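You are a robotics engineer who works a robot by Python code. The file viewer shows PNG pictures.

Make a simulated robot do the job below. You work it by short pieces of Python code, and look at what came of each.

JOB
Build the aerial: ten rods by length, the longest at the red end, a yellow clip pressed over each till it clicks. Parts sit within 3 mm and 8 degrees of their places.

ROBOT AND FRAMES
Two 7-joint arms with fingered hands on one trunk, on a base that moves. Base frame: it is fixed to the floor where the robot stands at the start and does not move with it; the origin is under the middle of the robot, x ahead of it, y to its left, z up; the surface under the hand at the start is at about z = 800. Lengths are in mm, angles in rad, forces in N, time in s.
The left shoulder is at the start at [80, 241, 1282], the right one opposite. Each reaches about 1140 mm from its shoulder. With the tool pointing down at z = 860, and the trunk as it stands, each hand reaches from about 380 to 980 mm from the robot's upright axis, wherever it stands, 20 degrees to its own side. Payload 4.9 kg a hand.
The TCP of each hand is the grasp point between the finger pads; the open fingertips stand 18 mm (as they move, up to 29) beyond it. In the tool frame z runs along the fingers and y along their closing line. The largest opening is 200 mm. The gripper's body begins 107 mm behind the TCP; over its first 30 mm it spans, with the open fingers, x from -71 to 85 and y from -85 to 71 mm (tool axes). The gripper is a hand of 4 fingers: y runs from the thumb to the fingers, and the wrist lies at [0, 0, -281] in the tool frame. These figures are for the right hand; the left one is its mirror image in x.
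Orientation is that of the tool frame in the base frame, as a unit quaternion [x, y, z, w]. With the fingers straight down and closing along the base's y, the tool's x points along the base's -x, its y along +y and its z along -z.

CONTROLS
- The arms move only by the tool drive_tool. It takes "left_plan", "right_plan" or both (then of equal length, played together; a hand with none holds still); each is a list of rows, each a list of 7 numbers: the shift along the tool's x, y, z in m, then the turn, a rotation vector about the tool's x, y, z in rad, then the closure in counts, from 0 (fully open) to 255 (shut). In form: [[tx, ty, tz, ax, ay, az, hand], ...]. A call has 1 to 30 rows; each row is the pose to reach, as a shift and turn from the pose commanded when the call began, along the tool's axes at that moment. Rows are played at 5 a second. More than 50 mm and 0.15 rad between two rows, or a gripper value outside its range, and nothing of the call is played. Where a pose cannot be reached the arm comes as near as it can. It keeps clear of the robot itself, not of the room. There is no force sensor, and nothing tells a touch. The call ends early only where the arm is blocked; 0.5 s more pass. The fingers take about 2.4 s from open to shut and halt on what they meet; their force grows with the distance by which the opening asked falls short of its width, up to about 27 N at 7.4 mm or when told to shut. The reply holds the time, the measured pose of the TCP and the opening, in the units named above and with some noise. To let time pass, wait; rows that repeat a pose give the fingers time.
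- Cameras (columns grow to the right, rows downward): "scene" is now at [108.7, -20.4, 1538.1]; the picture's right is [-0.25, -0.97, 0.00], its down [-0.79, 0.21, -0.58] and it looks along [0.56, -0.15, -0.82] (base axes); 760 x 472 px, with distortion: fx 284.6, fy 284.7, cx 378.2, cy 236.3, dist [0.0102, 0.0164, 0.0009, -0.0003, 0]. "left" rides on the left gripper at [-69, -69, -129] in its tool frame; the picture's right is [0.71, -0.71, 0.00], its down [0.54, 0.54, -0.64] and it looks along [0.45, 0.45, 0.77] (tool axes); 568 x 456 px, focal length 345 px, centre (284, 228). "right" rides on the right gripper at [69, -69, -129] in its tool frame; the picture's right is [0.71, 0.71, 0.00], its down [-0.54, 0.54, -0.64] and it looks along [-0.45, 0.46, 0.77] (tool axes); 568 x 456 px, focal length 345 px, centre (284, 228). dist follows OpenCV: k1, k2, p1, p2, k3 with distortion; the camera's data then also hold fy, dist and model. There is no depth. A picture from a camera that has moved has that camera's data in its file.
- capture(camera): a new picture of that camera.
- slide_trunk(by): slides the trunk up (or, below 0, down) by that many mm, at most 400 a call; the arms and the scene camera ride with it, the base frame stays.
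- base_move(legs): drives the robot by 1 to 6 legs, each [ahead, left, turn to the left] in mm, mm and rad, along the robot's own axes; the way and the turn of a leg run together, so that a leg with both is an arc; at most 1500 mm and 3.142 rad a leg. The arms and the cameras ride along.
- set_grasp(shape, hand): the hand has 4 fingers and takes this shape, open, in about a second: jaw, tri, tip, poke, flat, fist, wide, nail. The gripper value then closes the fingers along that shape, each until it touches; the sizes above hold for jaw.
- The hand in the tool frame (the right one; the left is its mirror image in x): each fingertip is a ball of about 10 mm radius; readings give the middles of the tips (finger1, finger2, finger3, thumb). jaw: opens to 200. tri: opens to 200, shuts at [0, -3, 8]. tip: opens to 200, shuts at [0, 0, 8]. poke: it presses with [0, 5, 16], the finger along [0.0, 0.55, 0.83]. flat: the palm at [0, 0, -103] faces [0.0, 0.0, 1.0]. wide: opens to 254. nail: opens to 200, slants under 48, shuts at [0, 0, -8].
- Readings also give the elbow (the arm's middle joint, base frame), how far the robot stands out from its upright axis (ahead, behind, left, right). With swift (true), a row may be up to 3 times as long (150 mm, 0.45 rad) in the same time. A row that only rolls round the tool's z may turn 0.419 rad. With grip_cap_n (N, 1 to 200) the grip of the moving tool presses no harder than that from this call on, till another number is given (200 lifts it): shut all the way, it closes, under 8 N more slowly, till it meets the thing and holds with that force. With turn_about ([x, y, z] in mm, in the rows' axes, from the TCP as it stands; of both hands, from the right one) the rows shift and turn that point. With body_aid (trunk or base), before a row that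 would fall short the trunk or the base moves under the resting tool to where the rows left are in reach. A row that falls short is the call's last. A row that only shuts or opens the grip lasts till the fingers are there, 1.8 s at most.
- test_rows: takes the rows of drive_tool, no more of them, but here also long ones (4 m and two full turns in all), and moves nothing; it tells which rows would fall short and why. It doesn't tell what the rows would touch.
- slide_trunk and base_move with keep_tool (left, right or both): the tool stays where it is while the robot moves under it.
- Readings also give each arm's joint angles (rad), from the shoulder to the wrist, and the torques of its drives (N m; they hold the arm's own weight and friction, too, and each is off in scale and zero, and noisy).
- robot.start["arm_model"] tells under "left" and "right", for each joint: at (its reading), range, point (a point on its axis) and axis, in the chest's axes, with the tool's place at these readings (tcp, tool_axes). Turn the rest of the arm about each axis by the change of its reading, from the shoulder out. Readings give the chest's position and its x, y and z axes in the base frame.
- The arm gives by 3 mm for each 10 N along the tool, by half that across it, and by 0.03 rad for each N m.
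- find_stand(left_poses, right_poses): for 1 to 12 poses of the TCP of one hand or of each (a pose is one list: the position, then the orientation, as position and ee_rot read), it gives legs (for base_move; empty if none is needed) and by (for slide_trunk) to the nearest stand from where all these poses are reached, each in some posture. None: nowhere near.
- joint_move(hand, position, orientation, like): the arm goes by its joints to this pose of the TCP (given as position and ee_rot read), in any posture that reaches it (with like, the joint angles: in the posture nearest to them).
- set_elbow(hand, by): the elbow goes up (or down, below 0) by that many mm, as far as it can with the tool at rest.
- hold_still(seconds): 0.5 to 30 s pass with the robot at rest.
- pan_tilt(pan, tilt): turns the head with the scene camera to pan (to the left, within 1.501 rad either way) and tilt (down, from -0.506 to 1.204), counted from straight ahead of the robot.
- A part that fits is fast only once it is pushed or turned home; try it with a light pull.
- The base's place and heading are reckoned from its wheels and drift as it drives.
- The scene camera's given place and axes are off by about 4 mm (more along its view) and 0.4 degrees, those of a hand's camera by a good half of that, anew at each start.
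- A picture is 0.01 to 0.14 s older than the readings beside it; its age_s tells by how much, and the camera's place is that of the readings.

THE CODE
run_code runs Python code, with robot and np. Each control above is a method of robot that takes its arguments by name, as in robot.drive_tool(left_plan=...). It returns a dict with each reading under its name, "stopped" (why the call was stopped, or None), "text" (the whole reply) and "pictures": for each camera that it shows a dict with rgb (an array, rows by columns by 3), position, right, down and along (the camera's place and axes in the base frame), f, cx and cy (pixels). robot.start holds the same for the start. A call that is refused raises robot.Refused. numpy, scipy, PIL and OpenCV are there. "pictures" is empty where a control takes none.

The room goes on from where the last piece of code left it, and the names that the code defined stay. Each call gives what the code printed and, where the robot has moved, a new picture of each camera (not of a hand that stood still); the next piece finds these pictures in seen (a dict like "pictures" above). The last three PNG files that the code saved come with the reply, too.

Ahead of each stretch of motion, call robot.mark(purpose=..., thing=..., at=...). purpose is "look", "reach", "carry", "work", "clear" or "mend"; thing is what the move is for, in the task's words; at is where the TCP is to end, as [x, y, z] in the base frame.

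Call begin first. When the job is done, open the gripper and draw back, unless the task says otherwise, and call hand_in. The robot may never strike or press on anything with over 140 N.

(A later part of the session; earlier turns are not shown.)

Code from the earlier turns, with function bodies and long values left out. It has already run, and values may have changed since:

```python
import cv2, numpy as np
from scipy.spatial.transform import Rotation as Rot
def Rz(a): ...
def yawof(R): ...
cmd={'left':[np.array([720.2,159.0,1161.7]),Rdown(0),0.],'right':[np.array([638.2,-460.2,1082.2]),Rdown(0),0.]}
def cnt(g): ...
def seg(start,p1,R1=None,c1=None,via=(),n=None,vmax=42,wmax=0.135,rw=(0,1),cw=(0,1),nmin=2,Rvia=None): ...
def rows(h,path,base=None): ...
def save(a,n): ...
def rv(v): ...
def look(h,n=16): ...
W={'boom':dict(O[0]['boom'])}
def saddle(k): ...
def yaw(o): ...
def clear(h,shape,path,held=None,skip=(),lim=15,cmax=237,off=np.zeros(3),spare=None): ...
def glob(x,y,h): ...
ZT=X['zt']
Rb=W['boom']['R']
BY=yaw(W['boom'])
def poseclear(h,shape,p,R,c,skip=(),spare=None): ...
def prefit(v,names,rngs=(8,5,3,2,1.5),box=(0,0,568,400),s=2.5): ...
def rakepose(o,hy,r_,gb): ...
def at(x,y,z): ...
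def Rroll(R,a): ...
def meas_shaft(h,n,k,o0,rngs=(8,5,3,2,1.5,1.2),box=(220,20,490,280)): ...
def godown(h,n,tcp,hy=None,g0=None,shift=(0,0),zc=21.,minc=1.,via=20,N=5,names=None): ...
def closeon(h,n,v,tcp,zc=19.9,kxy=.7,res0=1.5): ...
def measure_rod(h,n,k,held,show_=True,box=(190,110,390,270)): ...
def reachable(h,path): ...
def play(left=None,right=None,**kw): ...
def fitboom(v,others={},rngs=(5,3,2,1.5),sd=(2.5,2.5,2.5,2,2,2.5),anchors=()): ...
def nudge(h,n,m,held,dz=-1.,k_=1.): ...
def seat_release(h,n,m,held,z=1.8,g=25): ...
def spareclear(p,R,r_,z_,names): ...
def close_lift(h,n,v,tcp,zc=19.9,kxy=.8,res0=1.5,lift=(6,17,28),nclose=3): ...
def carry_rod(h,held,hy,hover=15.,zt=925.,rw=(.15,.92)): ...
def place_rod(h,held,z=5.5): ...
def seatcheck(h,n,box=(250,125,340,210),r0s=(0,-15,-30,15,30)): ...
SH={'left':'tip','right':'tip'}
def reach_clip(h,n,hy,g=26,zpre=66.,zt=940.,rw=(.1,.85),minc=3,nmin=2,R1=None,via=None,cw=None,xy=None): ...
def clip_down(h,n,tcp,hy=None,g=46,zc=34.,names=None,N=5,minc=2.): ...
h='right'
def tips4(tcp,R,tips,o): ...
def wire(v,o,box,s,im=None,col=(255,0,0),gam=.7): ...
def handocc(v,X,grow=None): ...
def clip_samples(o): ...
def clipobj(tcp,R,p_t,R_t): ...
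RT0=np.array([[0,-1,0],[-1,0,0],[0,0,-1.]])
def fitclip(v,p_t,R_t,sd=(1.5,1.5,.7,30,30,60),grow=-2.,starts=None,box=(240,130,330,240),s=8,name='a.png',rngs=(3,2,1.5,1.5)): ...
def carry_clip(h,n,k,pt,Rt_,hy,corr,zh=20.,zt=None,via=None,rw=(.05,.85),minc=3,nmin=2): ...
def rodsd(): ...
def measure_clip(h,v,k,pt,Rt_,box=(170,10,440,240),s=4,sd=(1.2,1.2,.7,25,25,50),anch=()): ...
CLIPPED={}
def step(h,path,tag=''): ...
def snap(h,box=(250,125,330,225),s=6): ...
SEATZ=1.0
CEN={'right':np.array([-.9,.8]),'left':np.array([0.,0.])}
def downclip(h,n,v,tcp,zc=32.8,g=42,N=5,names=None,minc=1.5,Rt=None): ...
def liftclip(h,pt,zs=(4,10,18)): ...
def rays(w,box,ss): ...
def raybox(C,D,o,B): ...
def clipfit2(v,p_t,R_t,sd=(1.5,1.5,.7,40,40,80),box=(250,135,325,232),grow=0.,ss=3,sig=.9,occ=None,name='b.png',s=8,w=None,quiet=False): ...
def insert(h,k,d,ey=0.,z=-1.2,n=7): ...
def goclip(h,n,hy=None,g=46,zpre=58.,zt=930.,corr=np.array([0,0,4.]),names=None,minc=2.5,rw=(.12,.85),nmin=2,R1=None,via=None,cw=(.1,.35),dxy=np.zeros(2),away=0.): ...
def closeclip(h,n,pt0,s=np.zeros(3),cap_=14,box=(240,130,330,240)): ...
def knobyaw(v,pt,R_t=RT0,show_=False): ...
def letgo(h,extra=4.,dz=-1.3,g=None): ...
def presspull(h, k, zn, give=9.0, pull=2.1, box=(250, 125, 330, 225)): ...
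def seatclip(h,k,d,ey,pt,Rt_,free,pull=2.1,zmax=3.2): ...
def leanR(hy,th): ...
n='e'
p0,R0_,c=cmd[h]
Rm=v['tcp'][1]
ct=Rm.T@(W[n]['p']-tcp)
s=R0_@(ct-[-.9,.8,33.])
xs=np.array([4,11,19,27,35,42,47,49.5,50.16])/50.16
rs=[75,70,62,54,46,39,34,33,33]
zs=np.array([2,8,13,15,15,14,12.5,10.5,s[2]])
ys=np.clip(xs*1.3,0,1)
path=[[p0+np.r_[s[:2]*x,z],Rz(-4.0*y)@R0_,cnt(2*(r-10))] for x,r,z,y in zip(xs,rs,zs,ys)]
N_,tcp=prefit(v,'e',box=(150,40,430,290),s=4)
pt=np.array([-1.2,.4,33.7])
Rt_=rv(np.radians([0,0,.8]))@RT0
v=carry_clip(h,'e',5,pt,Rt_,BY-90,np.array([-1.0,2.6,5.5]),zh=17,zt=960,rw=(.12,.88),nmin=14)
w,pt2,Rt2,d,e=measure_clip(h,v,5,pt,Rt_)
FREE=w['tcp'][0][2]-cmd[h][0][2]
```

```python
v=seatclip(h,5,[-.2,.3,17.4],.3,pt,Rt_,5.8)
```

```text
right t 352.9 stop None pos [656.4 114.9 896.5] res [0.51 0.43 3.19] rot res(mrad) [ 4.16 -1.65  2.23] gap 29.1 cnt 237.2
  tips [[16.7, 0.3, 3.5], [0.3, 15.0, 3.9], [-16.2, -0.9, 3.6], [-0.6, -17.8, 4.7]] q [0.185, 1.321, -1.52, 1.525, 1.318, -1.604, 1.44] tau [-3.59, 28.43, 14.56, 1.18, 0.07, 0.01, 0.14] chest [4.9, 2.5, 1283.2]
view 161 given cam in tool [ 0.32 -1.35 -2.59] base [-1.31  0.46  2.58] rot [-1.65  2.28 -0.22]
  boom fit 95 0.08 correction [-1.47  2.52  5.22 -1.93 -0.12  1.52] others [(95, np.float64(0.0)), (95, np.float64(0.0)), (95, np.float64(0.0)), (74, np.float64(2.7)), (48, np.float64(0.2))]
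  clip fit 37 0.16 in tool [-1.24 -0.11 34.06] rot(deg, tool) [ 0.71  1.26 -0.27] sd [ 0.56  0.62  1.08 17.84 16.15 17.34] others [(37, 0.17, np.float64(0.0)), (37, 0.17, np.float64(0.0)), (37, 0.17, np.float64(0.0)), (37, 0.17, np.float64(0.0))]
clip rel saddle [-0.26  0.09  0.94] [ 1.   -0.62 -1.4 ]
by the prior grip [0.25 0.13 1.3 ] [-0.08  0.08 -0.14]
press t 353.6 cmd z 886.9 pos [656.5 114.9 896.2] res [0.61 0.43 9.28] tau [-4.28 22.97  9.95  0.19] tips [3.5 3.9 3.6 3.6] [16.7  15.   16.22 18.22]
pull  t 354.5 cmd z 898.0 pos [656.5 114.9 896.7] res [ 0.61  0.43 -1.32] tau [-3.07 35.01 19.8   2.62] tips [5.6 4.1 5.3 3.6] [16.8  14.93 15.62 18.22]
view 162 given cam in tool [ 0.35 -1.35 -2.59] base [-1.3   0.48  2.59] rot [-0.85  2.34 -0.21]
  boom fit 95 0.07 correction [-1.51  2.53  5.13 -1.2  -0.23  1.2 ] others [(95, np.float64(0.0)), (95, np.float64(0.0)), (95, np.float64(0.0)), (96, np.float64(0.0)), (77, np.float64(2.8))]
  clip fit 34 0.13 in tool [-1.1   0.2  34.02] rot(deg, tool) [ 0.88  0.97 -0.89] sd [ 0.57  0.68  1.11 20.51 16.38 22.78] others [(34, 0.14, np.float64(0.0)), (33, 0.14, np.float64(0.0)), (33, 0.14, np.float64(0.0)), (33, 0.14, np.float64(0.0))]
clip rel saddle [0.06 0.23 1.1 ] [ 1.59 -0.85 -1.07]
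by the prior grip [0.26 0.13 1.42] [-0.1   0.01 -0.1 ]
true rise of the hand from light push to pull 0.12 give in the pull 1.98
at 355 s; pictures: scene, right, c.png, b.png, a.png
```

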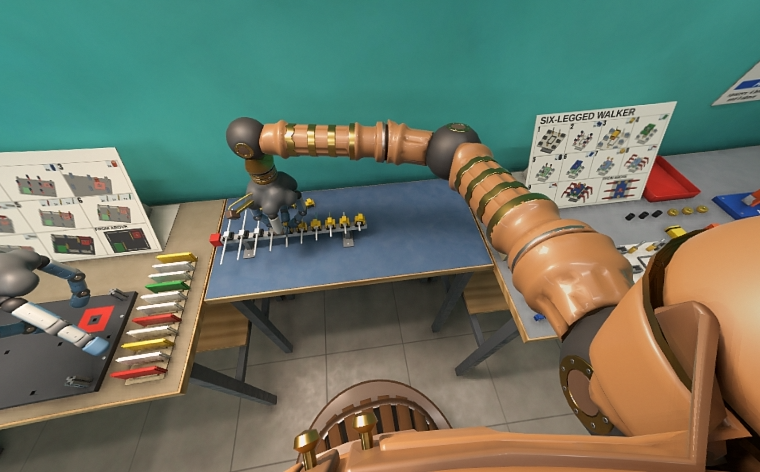

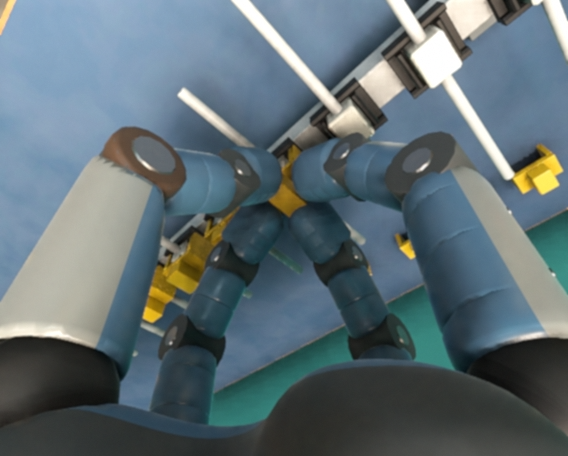

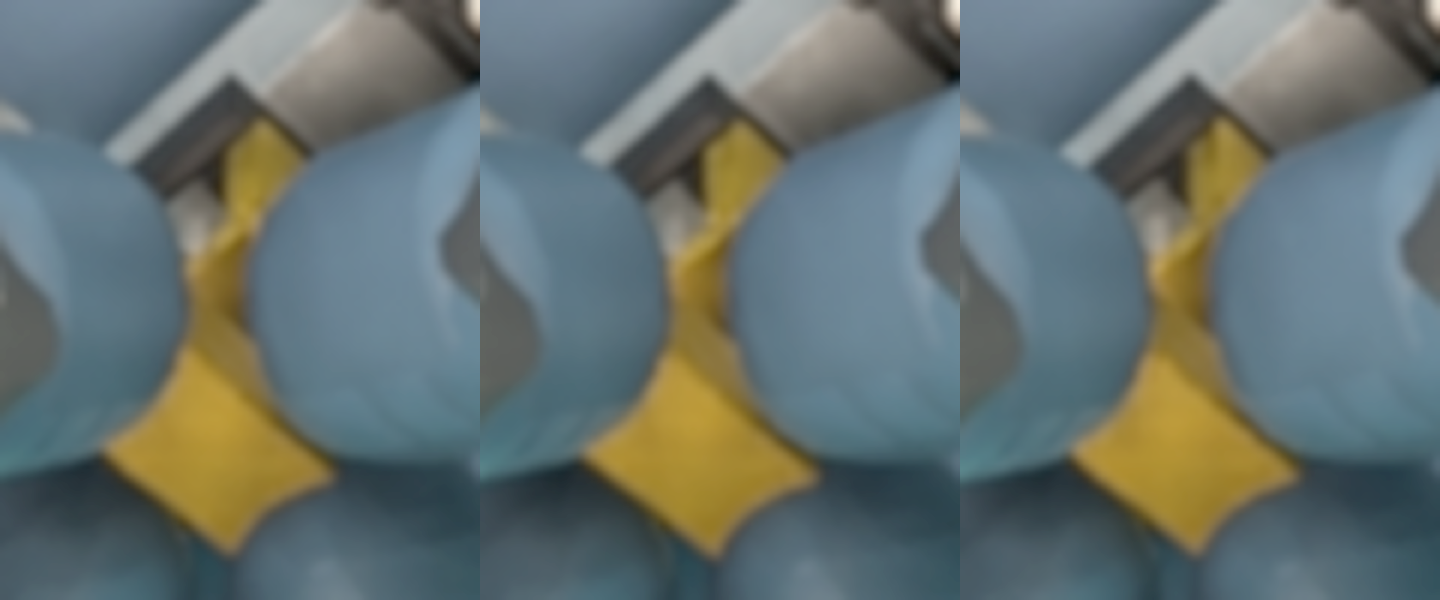

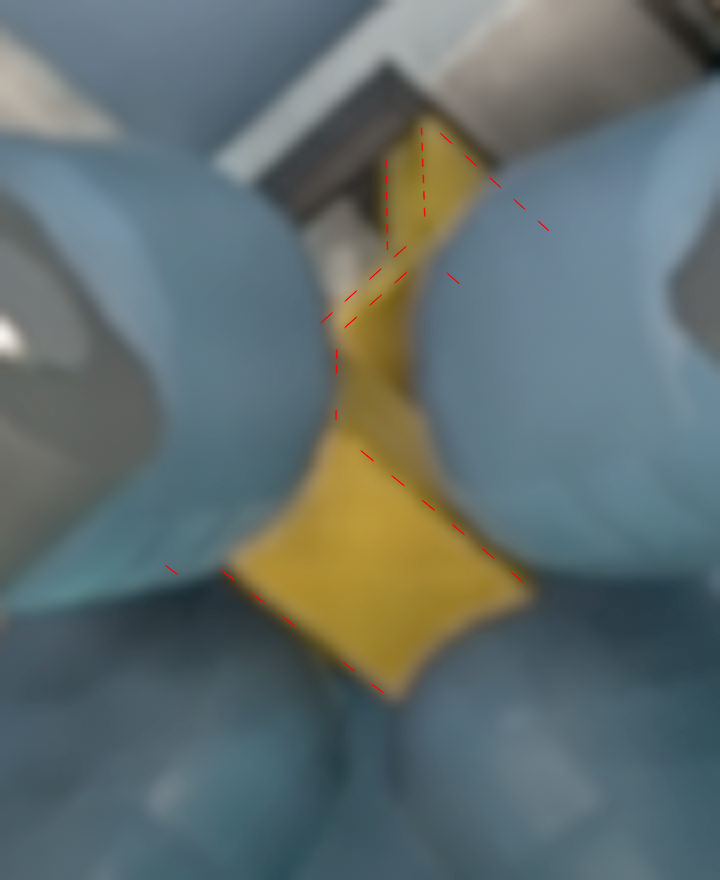

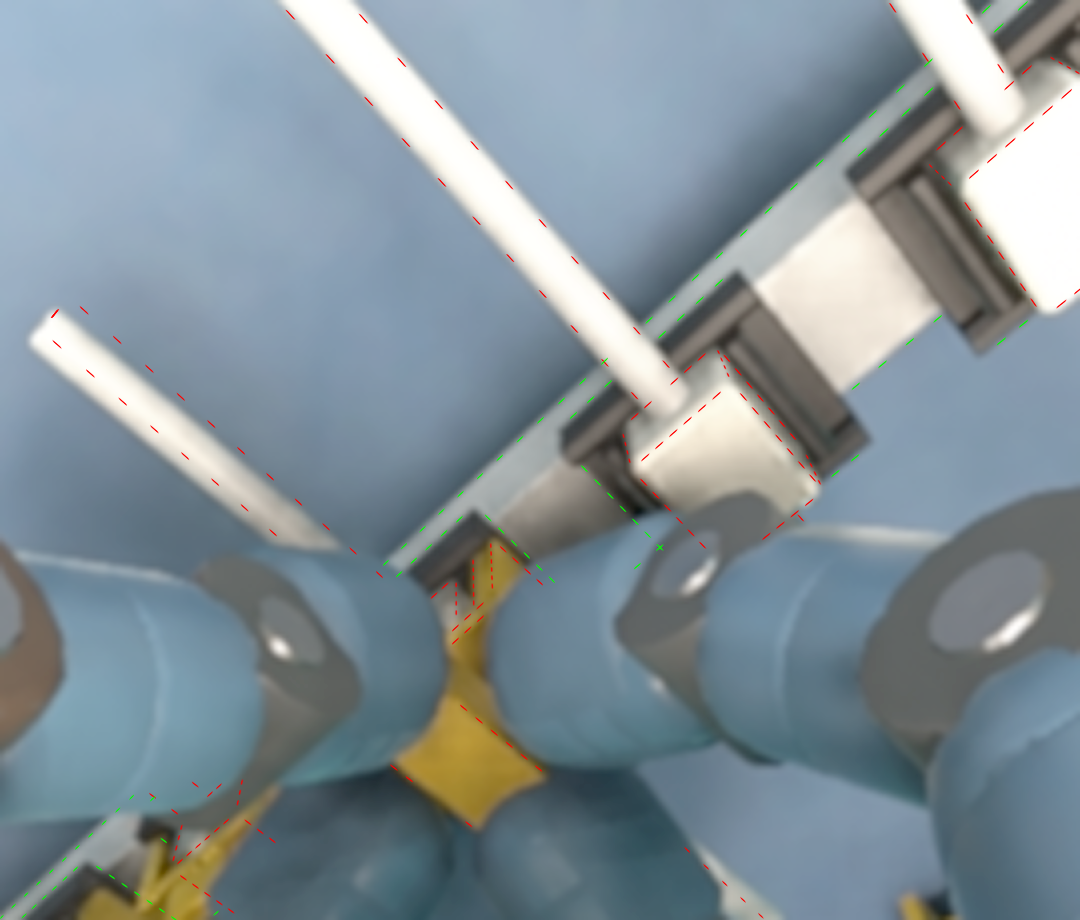

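```python
W['e']=dict(W['e'],p=saddle(5)+[0,0,SEATZ],R=Rb.copy());CLIPPED[5]='e'
rr=letgo(h,g=34,dz=-.4)
save(snap(h,(220,100,360,250),6),'c.png')
for n in 'dc':
    hy=yaw(W[n])-90
    for th in (3,5):
        R=leanR(hy,th);p=W[n]['p']+[0,0,26]-R[:,2]*7
        print(n,th,[(g,o_,poseclear(h,'jaw',p+Rb@[o_,0,0],R,cnt(g))) for g,o_ in ((42,-6),(38,-4),(28,0))])
        t=robot.test_rows(right_plan=rows(h,[[p+[0,0,100],R,cmd[h][2]],[p,R,cmd[h][2]]]));print(t['text'][:200])
```

```text
right t 355.5 stop None pos [655.6 114.3 900.1] res [-0.29 -0.17  2.48] rot res(mrad) [ 4.16 -1.65  2.23] gap 32.8 cnt 211.6
  tips [[19.1, -0.2, 5.2], [0.7, 16.6, 3.7], [-17.6, 0.2, 4.9], [0.1, -21.0, 5.1]] q [0.187, 1.321, -1.513, 1.531, 1.316, -1.609, 1.442] tau [-2.43, 32.23, 17.4, 1.76, -0.01, -0.1, 0.01] chest [4.8, 3.5, 1283.4]
tip radii [19.1  16.61 17.6  21.  ]
d 3 [(42, -6, {'wall': 6.8, 'G': 9.8, 'd': 6.5}), (38, -4, {'wall': 6.2, 'd': 6.2}), (28, 0, {'wall': 6.1, 'd': 2.6})]
every row is in reach
right fingertips at the last pose, as now bent (base frame): [[791.0, 61.0, 830.0], [810.0, 46.0, 832.0], [797.0, 25.0, 831.0], [774.0, 39.0, 829.0]]
d 5 [(42, -6, {'wall': 8.8, 'G': 8.0, 'd': 6.4}), (38, -4, {'wall': 8.3, 'G': 11.5, 'd': 6.4}), (28, 0, {'wall': 8.1, 'd': 2.4})]
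every row is in reach
right fingertips at the last pose, as now bent (base frame): [[790.0, 61.0, 830.0], [810.0, 46.0, 833.0], [797.0, 25.0, 831.0], [774.0, 39.0, 829.0]]
c 3 [(42, -6, {'wall': 2.0, 'B': 0.4, 'b': 1.1, 'c': 6.2}), (38, -4, {'wall': 1.5, 'B': 2.4, 'b': 2.6, 'c': 6.2}), (28, 0, {'wall': 1.5, 'B': 8.6, 'b': 5.9, 'c': 2.8})]
every row is in reach
right fingertips at the last pose, as now bent (base frame): [[806.0, 128.0, 831.0], [821.0, 107.0, 833.0], [801.0, 91.0, 831.0], [784.0, 112.0, 830.0]]
c 5 [(42, -6, {'wall': 4.0, 'B': -0.4, 'b': 1.1, 'c': 6.2}), (38, -4, {'wall': 3.6, 'B': 1.2, 'b': 2.6, 'c': 6.2}), (28, 0, {'wall': 3.6, 'B': 7.1, 'b': 5.9, 'c': 2.8})]
every row is in reach
right fingertips at the last pose, as now bent (base frame): [[806.0, 128.0, 831.0], [820.0, 107.0, 833.0], [801.0, 91.0, 831.0], [784.0, 112.0, 829.0]]
at 356 s; pictures: scene, right, c.png
```

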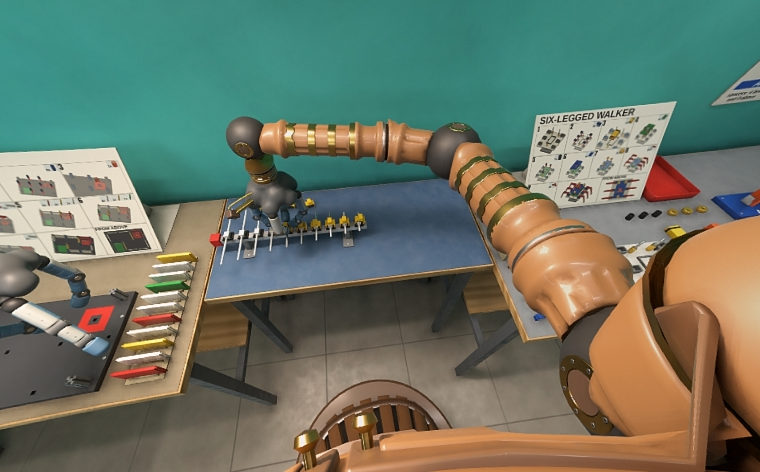

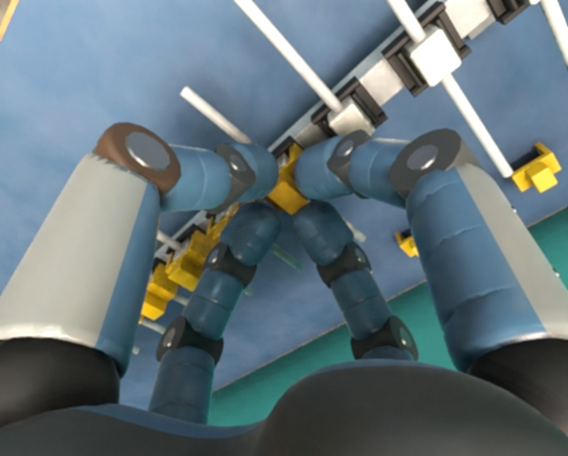

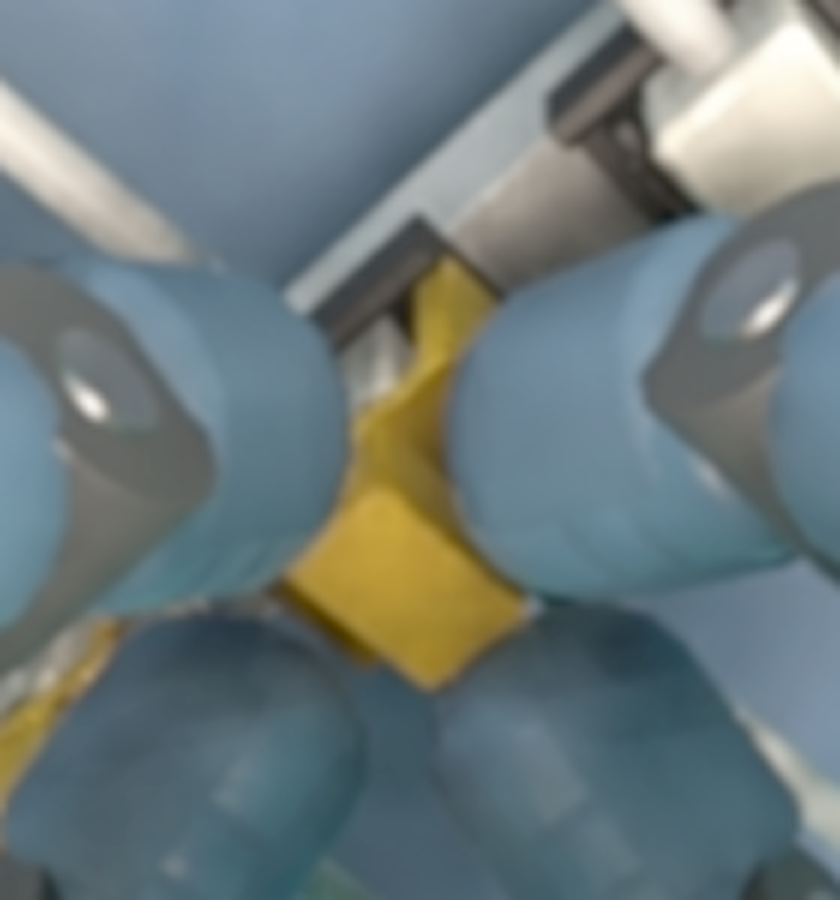

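```python
def knobtool(v,tcp,n): return v['tcp'][1].T@(W[n]['p']+[0,0,26]-tcp)
n='d';TH=3.5;hy=yaw(W[n])-90
R1=leanR(hy,TH);dxy=(Rb@[-8,0,0]-R1[:,2]*7)[:2]
v,tcp=goclip(h,'d',hy=hy,R1=R1,g=44,zpre=58,zt=925,dxy=dxy,away=1.,minc=2.,cw=(.12,.4),nmin=9,names='dc')
print('knob in tool',knobtool(v,tcp,n))
```

```text
right rows 9 clearance {'I': (14.3, 0, (-27, 0, 8)), 'e': (8.8, 0, (0, -27, 8)), 'f': (2.2, 0, (-27, 0, 8)), 'wall': (8.6, 8, (0, 71, -48))}
right t 358.1 stop None pos [785.7  43.  857.5] res [-0.08  0.04  1.57] rot res(mrad) [ 2.75  1.99 -0.77] gap 45.0 cnt 198.9
  tips [[31.6, 0.6, 7.4], [-0.2, 30.8, 8.4], [-31.9, -0.2, 8.3], [-0.9, -30.7, 7.8]] q [0.202, 1.33, -1.555, 1.213, 1.286, -1.471, 0.841] tau [-2.6, 36.1, 16.35, 2.13, -0.19, -0.12, 0.1] chest [5.4, 2.0, 1284.4]
view 163 given cam in tool [ 0.64 -2.16 -1.62] base [-2.33  0.25  1.48] rot [-1.03  0.39  1.84]
  fit: [(0, 'd', 81, 0.16), (0, 'c', 39, 0.12)]
   zt [797.91] +- [1.17]
   d247 [795.36  43.55   9.35] +- [0.84 0.69 0.62]
   c222 [806.47 107.41  -8.61] +- [0.9  0.62 1.1 ]
   v0 [-0.01 -0.    0.08 -0.12  0.08  0.  ] +- [0.5  0.5  0.49 1.48 1.49 1.5 ]
d shift [1.22 1.6 ] -0.9 local [ 148.13 -223.23] 16.3
c shift [ 2.49 -1.08] -0.4 local [ 151.42 -158.49] -1.7
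dz [0.   0.   3.02] clip in tool [-0.28  6.2  60.05] yaw -0.8979127420130624
knob in tool [-0.67  7.68 34.1 ]
at 358 s; pictures: scene, right, a.png
```

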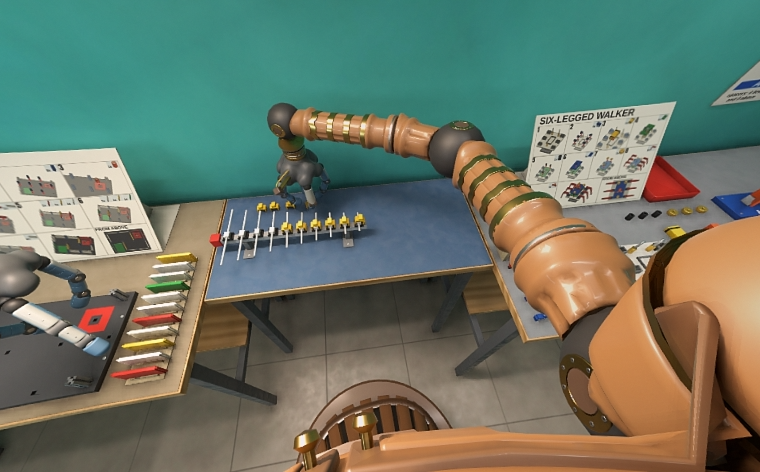

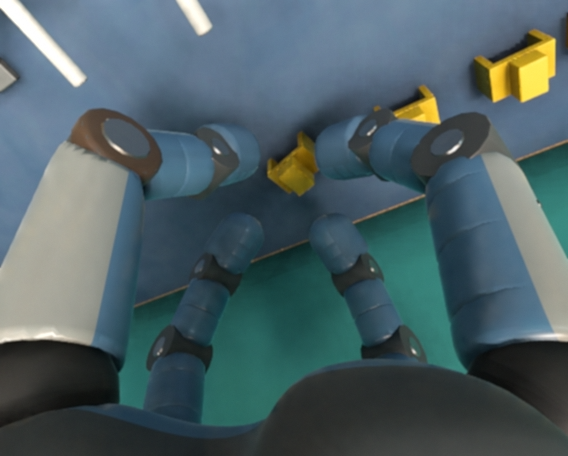

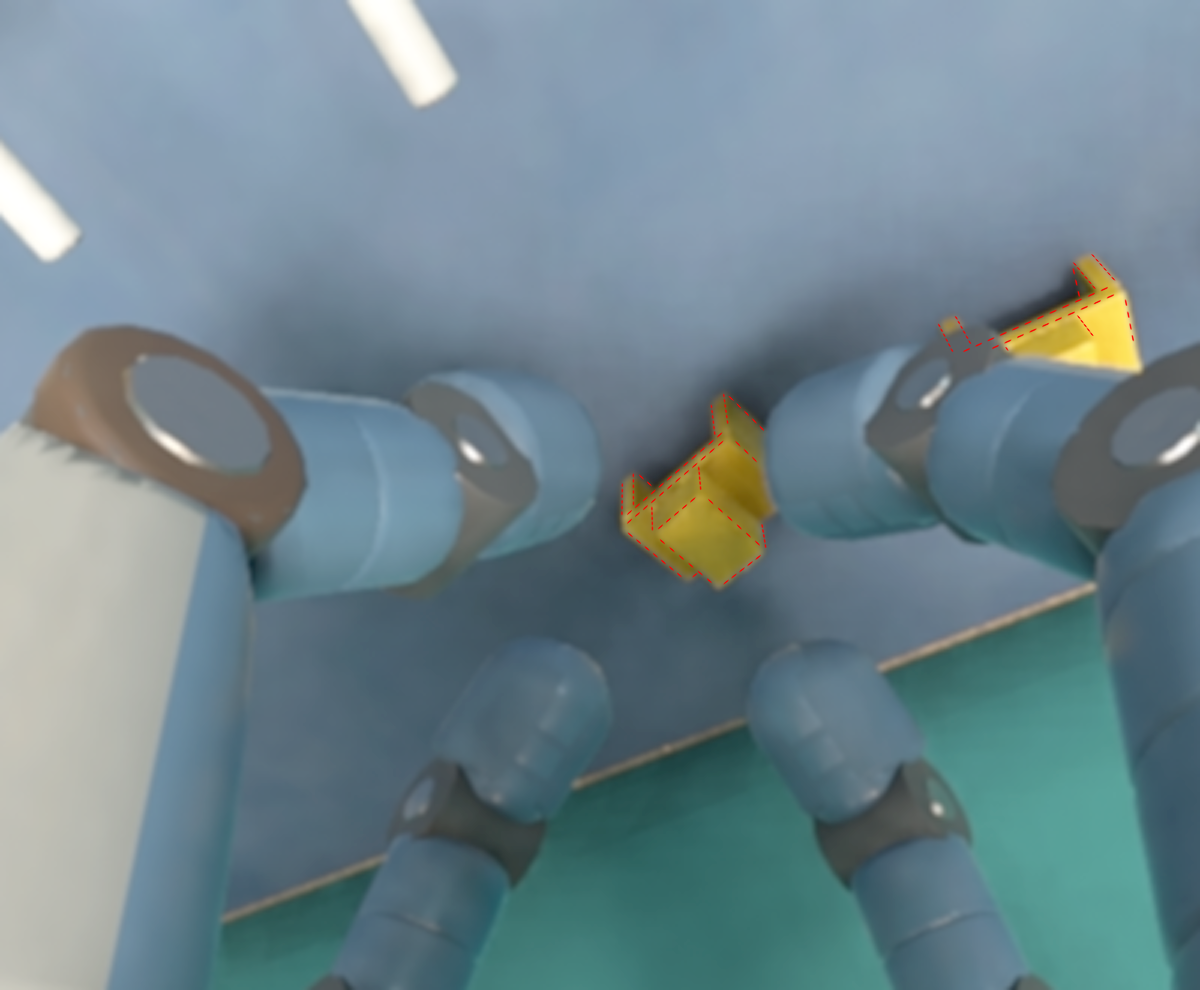

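```python
def downlean(h,n,v,tcp,off,zk=7.3,g=None,N=5,names=None,minc=1.5,dyaw=0.):
    p0,R0_,c=cmd[h];Rm=v['tcp'][1];ct=knobtool(v,tcp,n);dy=(yaw(W[n])+dyaw-yawof(Rm)+45)%90-45
    s=R0_@(ct-[*(CEN[h]+off),zk]);goal=p0+s
    path=seg(cmd[h],goal,Rz(dy)@R0_,c if g is None else cnt(g),via=[goal+[0,0,-s[2]*.7]],n=N,rw=(0,.6),cw=(0,.5))
    if clear(h,SH[h],path,off=p0-tcp)<minc:raise RuntimeError('not run')
    robot.mark(purpose='reach',thing='yellow clip',at=list(map(float,W[n]['p']+[0,0,33])))
    play(**{h:path},grip_cap_n=200);v2=look(h,24)
    N_,tcp2=prefit(v2,names or n,box=(150,40,430,290),s=4);W.update(N_)
    print('dz',tcp2-v2['tcp'][0],'knob in tool',knobtool(v2,tcp2,n),'yaw',(yaw(W[n])-yawof(v2['tcp'][1])+45)%90-45,'height by the first dz',v2['tcp'][0][2]+(tcp-v['tcp'][0])[2]-ZT)
    return v2,tcp2
v,tcp=downlean(h,'d',v,tcp,np.array([0,6.]),names='dcb')
```

```text
right rows 5 clearance {'wall': (5.9, 3, (0, 71, -48)), 'd': (6.4, 4, (0, 31, 8)), 'G': (9.0, 4, (0, -71, -48)), 'table': (13.0, 4, (0, -31, 8)), 'c': (13.9, 4, (35, 0, 3))}
right t 359.5 stop None pos [787.9  43.7 831. ] res [-0.33  0.55  1.77] rot res(mrad) [ 8.87  2.37 -0.54] gap 45.0 cnt 198.9
  tips [[31.6, 0.6, 7.4], [-0.2, 30.8, 8.4], [-31.9, -0.2, 8.3], [-0.9, -30.7, 7.8]] q [0.188, 1.297, -1.559, 1.176, 1.26, -1.443, 0.841] tau [-2.14, 36.8, 16.74, 1.8, -0.26, -0.1, 0.18] chest [5.4, 2.0, 1284.4]
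view 164 given cam in tool [ 0.81 -0.84 -1.76] base [-1.06  0.66  1.7 ] rot [-1.97 -0.44  0.04]
  fit: [(0, 'd', 77, 0.18), (0, 'c', 10, 0.09), (0, 'b', 43, 0.3)]
   zt [799.96] +- [0.98]
   d341 [793.86  43.3   10.95] +- [0.78 0.65 0.58]
   c747 [808.32 107.22  -4.48] +- [1.52 0.98 6.78]
   b991 [808.54 158.61  -8.85] +- [0.83 0.67 0.72]
   v0 [ 0.    0.01  0.03 -0.48  0.25  0.  ] +- [0.5  0.5  0.49 1.44 1.49 1.5 ]
d shift [-1.5  -0.25] 1.6 local [ 146.66 -223.66] 17.9
c shift [ 1.86 -0.19] 4.1 local [ 153.28 -158.46] 2.5
b shift [-0.91 -2.87] -2.2 local [ 147.28 -107.43] -1.9
dz [0.   0.   0.97] knob in tool [-1.32  5.51  5.38] yaw 1.599415301843237 height by the first dz 33.091628092938095
at 360 s; pictures: scene, right, a.png
```

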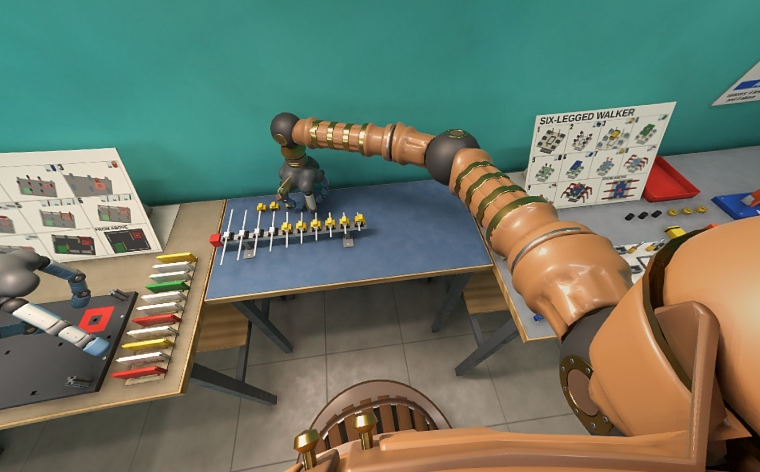

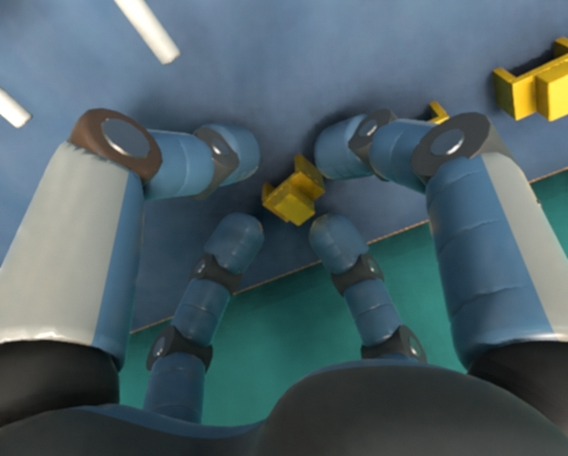

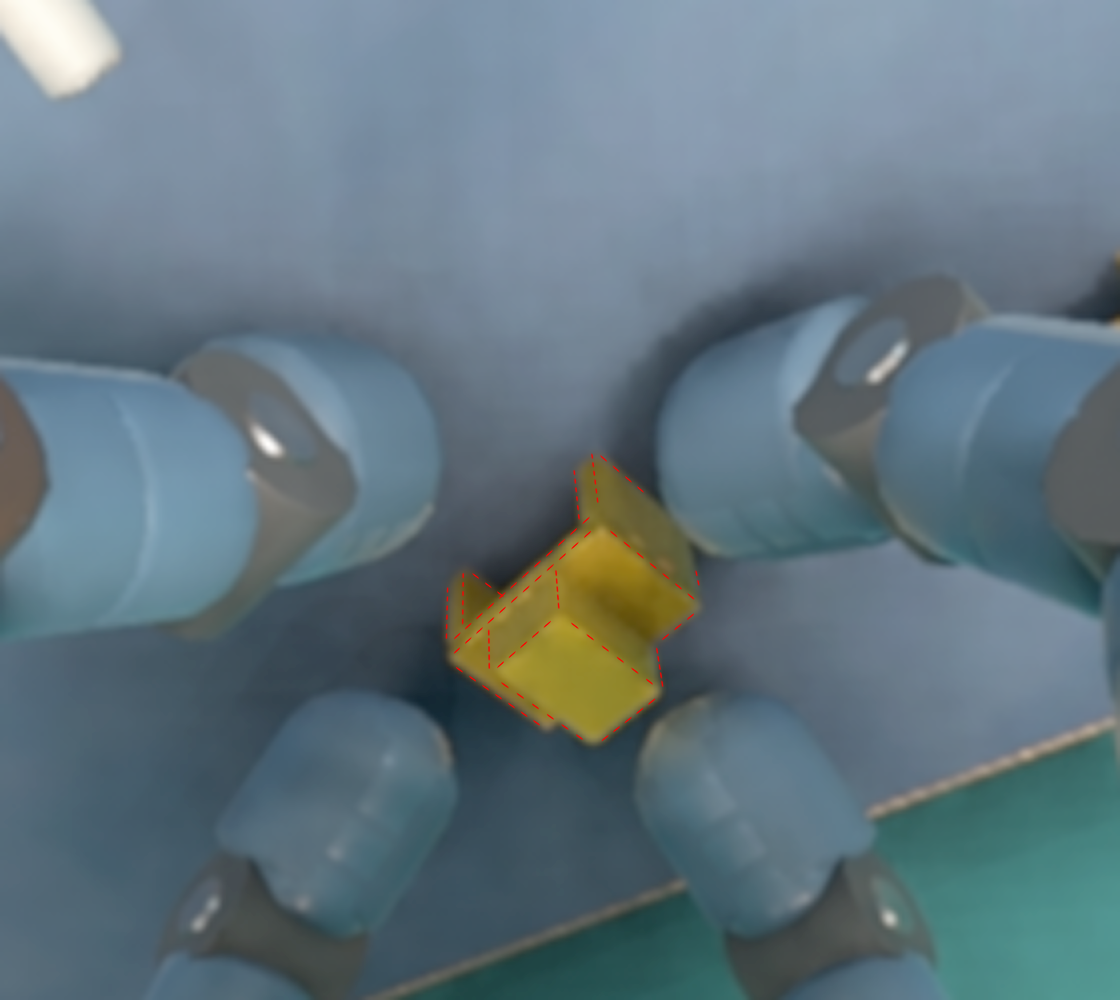

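```python
W['c']=dict(W['c'],p=np.r_[glob(150,-158.3,0)[:2],ZT],R=Rz(BY-1.3))
def closelean(h,n,s,dyaw,ptk,cap_=14,box=(240,130,330,240),gs=(38,33),fs=(.7,1.)):
    p0,R0_,c=cmd[h];p1=R0_@s;R1=Rz(dyaw)@R0_
    robot.mark(purpose='reach',thing='yellow clip',at=list(map(float,W[n]['p']+[0,0,33])))
    play(**{h:[[p0+p1*f,R1,cnt(g)] for f,g in zip(fs,gs)]+[[p0+p1,R1,cnt(14)]]},grip_cap_n=cap_);v=look(h,24)
    Rt=v['tcp'][1].T@Rz(yawof(v['tcp'][1])+90)@np.diag([1,1,1.])
    if Rt[:,0]@RT0[:,0]<0:Rt=Rt@np.diag([-1,-1,1.])
    pt0=np.array(ptk)-Rt[:,2]*26;print('prior foot in tool',pt0,'lean',np.degrees(Rot.from_matrix(Rt@RT0.T).as_rotvec()))
    pt,Rt2=fitclip(v,pt0,Rt,sd=(1.2,1.2,.7,20,20,50),box=box);return v,pt,Rt2,Rt
v,pt,Rt2,Rtl=closelean(h,'d',np.array([-.8,5.1,-.6]),1.2,[-1.2,.5,7.5]);knobyaw(v,pt,Rtl);
```

```text
right t 361.4 stop None pos [793.1  44.4 831.9] res [-0.24  1.2   1.76] rot res(mrad) [2.53 2.   1.13] gap 20.3 cnt 237.1
  tips [[19.9, 0.0, 6.5], [0.2, 16.8, 7.4], [-16.4, 0.0, 6.4], [0.3, -16.7, 6.8]] q [0.18, 1.299, -1.555, 1.152, 1.262, -1.442, 0.805] tau [-3.22, 36.0, 16.08, 2.46, -0.07, -0.25, 0.08] chest [5.3, 2.0, 1284.4]
view 165 given cam in tool [ 0.49 -0.18 -1.01] base [-0.33  0.46  0.99] rot [ 2.34 -2.79 -1.91]
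prior foot in tool [-0.8  -0.98 33.45] lean [ 3.26  0.87 -0.02]
  clip fit 32 0.14 in tool [-0.95 -0.86 33.43] rot(deg, tool) [2.92 2.18 1.43] sd [ 0.41  0.49  0.64 17.84 13.76 18.72] others [(32, 0.14, np.float64(0.0)), (32, 0.14, np.float64(0.0)), (32, 0.14, np.float64(0.0)), (32, 0.15, np.float64(0.0))]
  knob yaw (deg, rms, n, offset px) [(1.5, 0.08, 9.0, 1.41), (0.6, 0.08, 12.0, 0.57)]
at 361 s; pictures: scene, right, a.png
```

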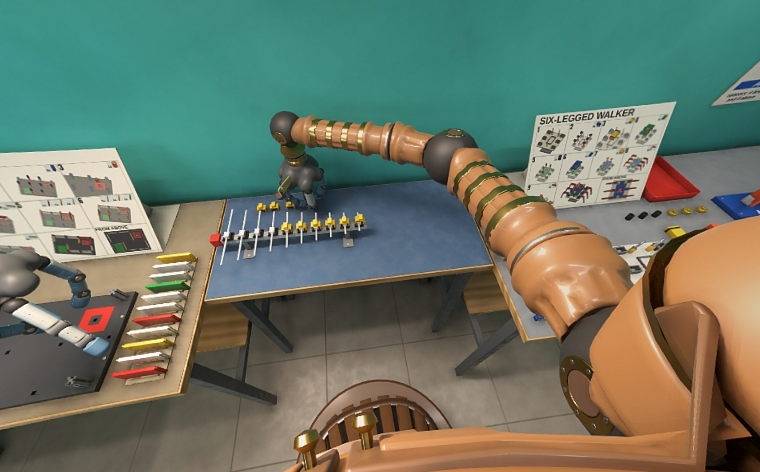

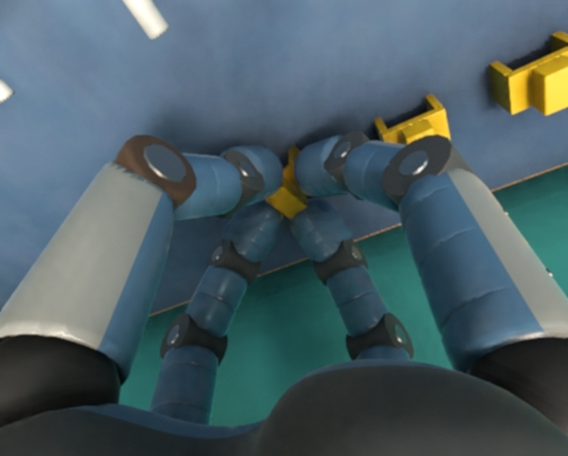

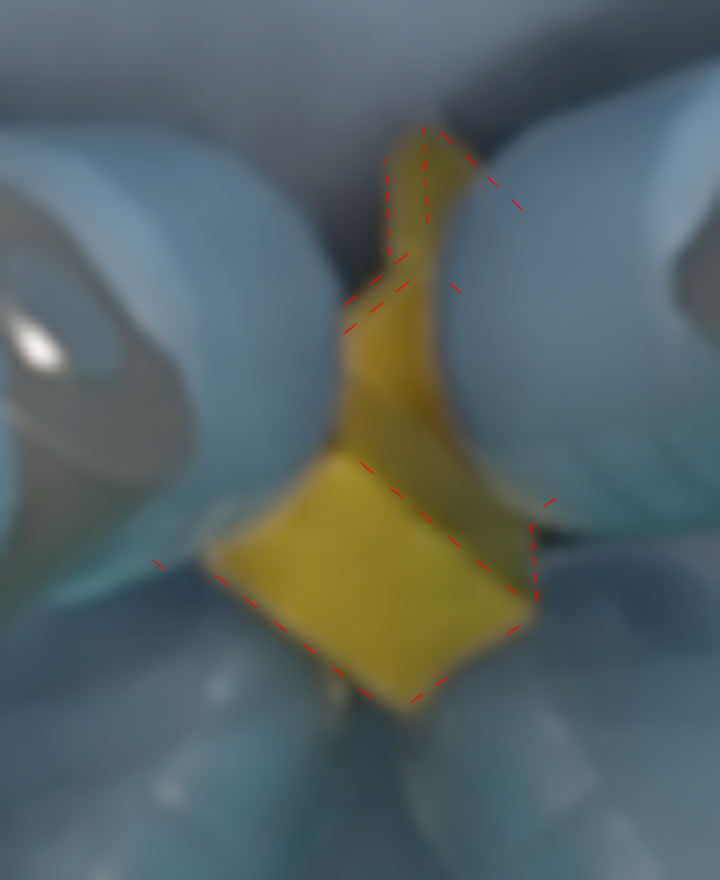

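```python
p0,R0_,c0_=cmd[h]
robot.mark(purpose='carry',thing='yellow clip',at=list(map(float,p0+[0,0,12])))
play(right=[[p0+[0,0,z]+Rb@[-z*.15,0,0],R0_,c0_] for z in (4,12)]);v=look(h,24)
pt,Rt2=fitclip(v,pt,Rtl,sd=(1.5,1.5,1.2,50,50,60));knobyaw(v,pt,Rtl);
```

```text
right t 362.3 stop None pos [792.4  43.8 844.3] res [0.84 0.38 2.16] rot res(mrad) [ 5.65 -0.52 -0.31] gap 18.9 cnt 237.1
  tips [[16.1, -0.5, 6.7], [0.4, 16.2, 6.8], [-16.4, 0.0, 6.4], [0.1, -15.9, 7.4]] q [0.187, 1.309, -1.545, 1.175, 1.264, -1.457, 0.815] tau [-2.4, 36.84, 15.95, 2.27, -0.06, -0.3, 0.12] chest [5.3, 2.0, 1284.4]
view 166 given cam in tool [ 2.42 -2.   -1.5 ] base [-2.5   2.02  1.34] rot [-1.22 -0.73 -1.61]
  clip fit 30 0.18 in tool [-0.44 -1.09 33.61] rot(deg, tool) [ 0.52  1.77 -1.28] sd [ 0.51  0.79  1.   30.3  17.65 25.03] others [(28, 0.15, np.float64(0.4)), (27, 0.15, np.float64(0.4)), (27, 0.18, np.float64(0.3)), (27, 0.18, np.float64(0.6))]
  knob yaw (deg, rms, n, offset px) [(3.2, 0.11, 11.0, 1.79), (0.2, 0.08, 14.0, 0.44)]
at 362 s; pictures: scene, right, a.png
```

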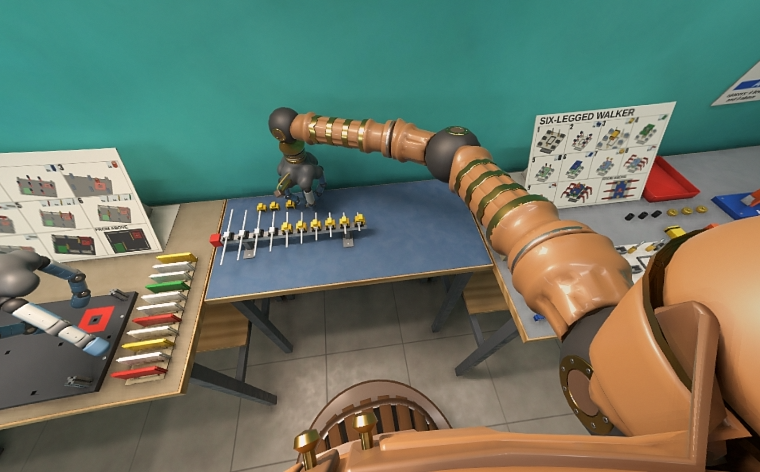

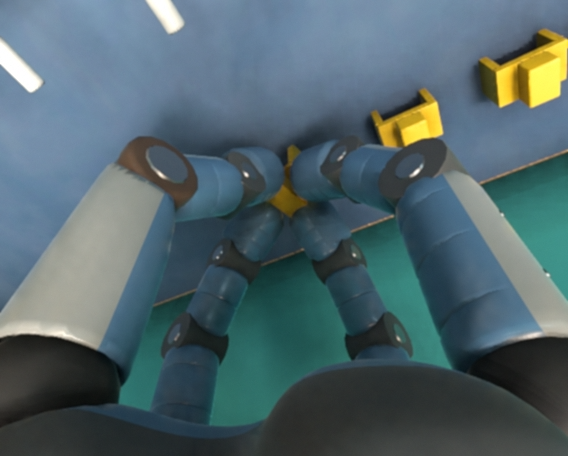

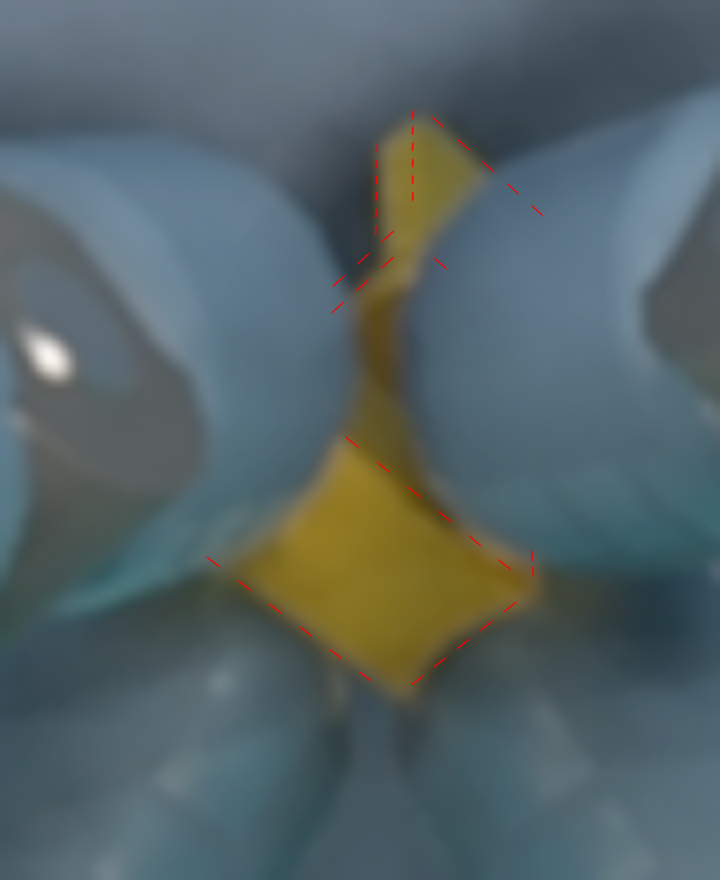

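```python
def carry2(h,n,k,pt,Rt_,corr,zh=17.,zt=945.,via=None,rw=(.15,.9),minc=3,nmin=10):
    p0,R0_,c=cmd[h]
    R1=Rb@Rt_.T
    if abs(yawof(R1)-(BY-90))>45:R1=Rb@np.diag([-1,-1,1.])@Rt_.T
    tgt=saddle(k)+[0,0,zh]-R1@pt-corr;dv=(tgt-p0)*[1,1,0]
    if via is None:via=[np.r_[(p0+Rb@[-6,0,0])[:2],zt-15],np.r_[(p0+dv*.15)[:2],zt+25],np.r_[(tgt-dv*.15)[:2],zt+8],np.r_[tgt[:2],zt-8]]
    path=seg(cmd[h],tgt,R1,c,via=via,rw=rw,vmax=36,wmax=.135,nmin=nmin)
    if clear(h,SH[h],path,held=(n,pt,Rt_),off=-np.array(corr)*[0,0,1])<minc:raise RuntimeError('not run')
    robot.mark(purpose='carry',thing='yellow clip',at=list(map(float,saddle(k)+[0,0,35])))
    play(**{h:path});return look(h,24)
pt=np.array([-1.9,.15,35.4]);Rt_=rv(np.radians([2.5,.5,0.3]))@RT0
v=carry2(h,'d',4,pt,Rt_,np.array([-1.2,2.6,6.0]),zh=17.5)
w,pt2,Rt2,d,e=measure_clip(h,v,4,pt,Rt_);knobyaw(v,pt2,Rt_);FREE=w['tcp'][0][2]-cmd[h][0][2];print(FREE)
```

```text
right rows 10 clearance {'J': (4.5, 9, (10, 7, 33)), 'e': (11.8, 9, (-13, 7, 33)), 'boom': (11.2, 9, (10, 7, 33))}
right t 364.7 stop None pos [659.9 158.2 917.2] res [0.04 0.52 3.65] rot res(mrad) [1.57 1.94 0.1 ] gap 18.6 cnt 237.2
  tips [[16.1, -0.5, 6.7], [0.4, 16.2, 6.8], [-16.0, 0.5, 7.7], [0.1, -15.9, 7.4]] q [0.087, 1.363, -1.51, 1.463, 1.312, -1.609, 1.482] tau [-3.12, 33.71, 18.2, 1.04, -0.12, -0.13, 0.16] chest [3.9, 4.1, 1283.1]
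view 167 given cam in tool [ 0.29 -1.01 -1.14] base [-1.01  0.42  1.1 ] rot [-0.98 -0.6  -0.16]
  boom fit 83 0.12 correction [-1.43  2.13  2.89 -0.03 -0.73  0.15] others [(83, np.float64(0.0)), (83, np.float64(0.0)), (83, np.float64(0.0)), (45, np.float64(3.7)), (27, np.float64(3.3))]
  clip fit 28 0.16 in tool [-1.12  0.45 35.4 ] rot(deg, tool) [ 2.99  1.59 -1.62] sd [ 0.41  0.6   0.65 19.63 14.7  24.53] others [(28, 0.16, np.float64(0.0)), (28, 0.17, np.float64(0.0)), (27, 0.19, np.float64(0.3)), (26, 0.18, np.float64(0.2))]
clip rel saddle [ 0.05  0.86 18.04] [ 1.96 -0.56 -1.14]
by the prior grip [-0.24  0.08 18.04] [ 0.01 -0.08 -0.08]
  knob yaw (deg, rms, n, offset px) [(2.8, 0.08, 12.0, 2.18), (-1.7, 0.1, 14.0, 0.92)]
6.542955464382658
at 365 s; pictures: scene, right, b.png, a.png
```

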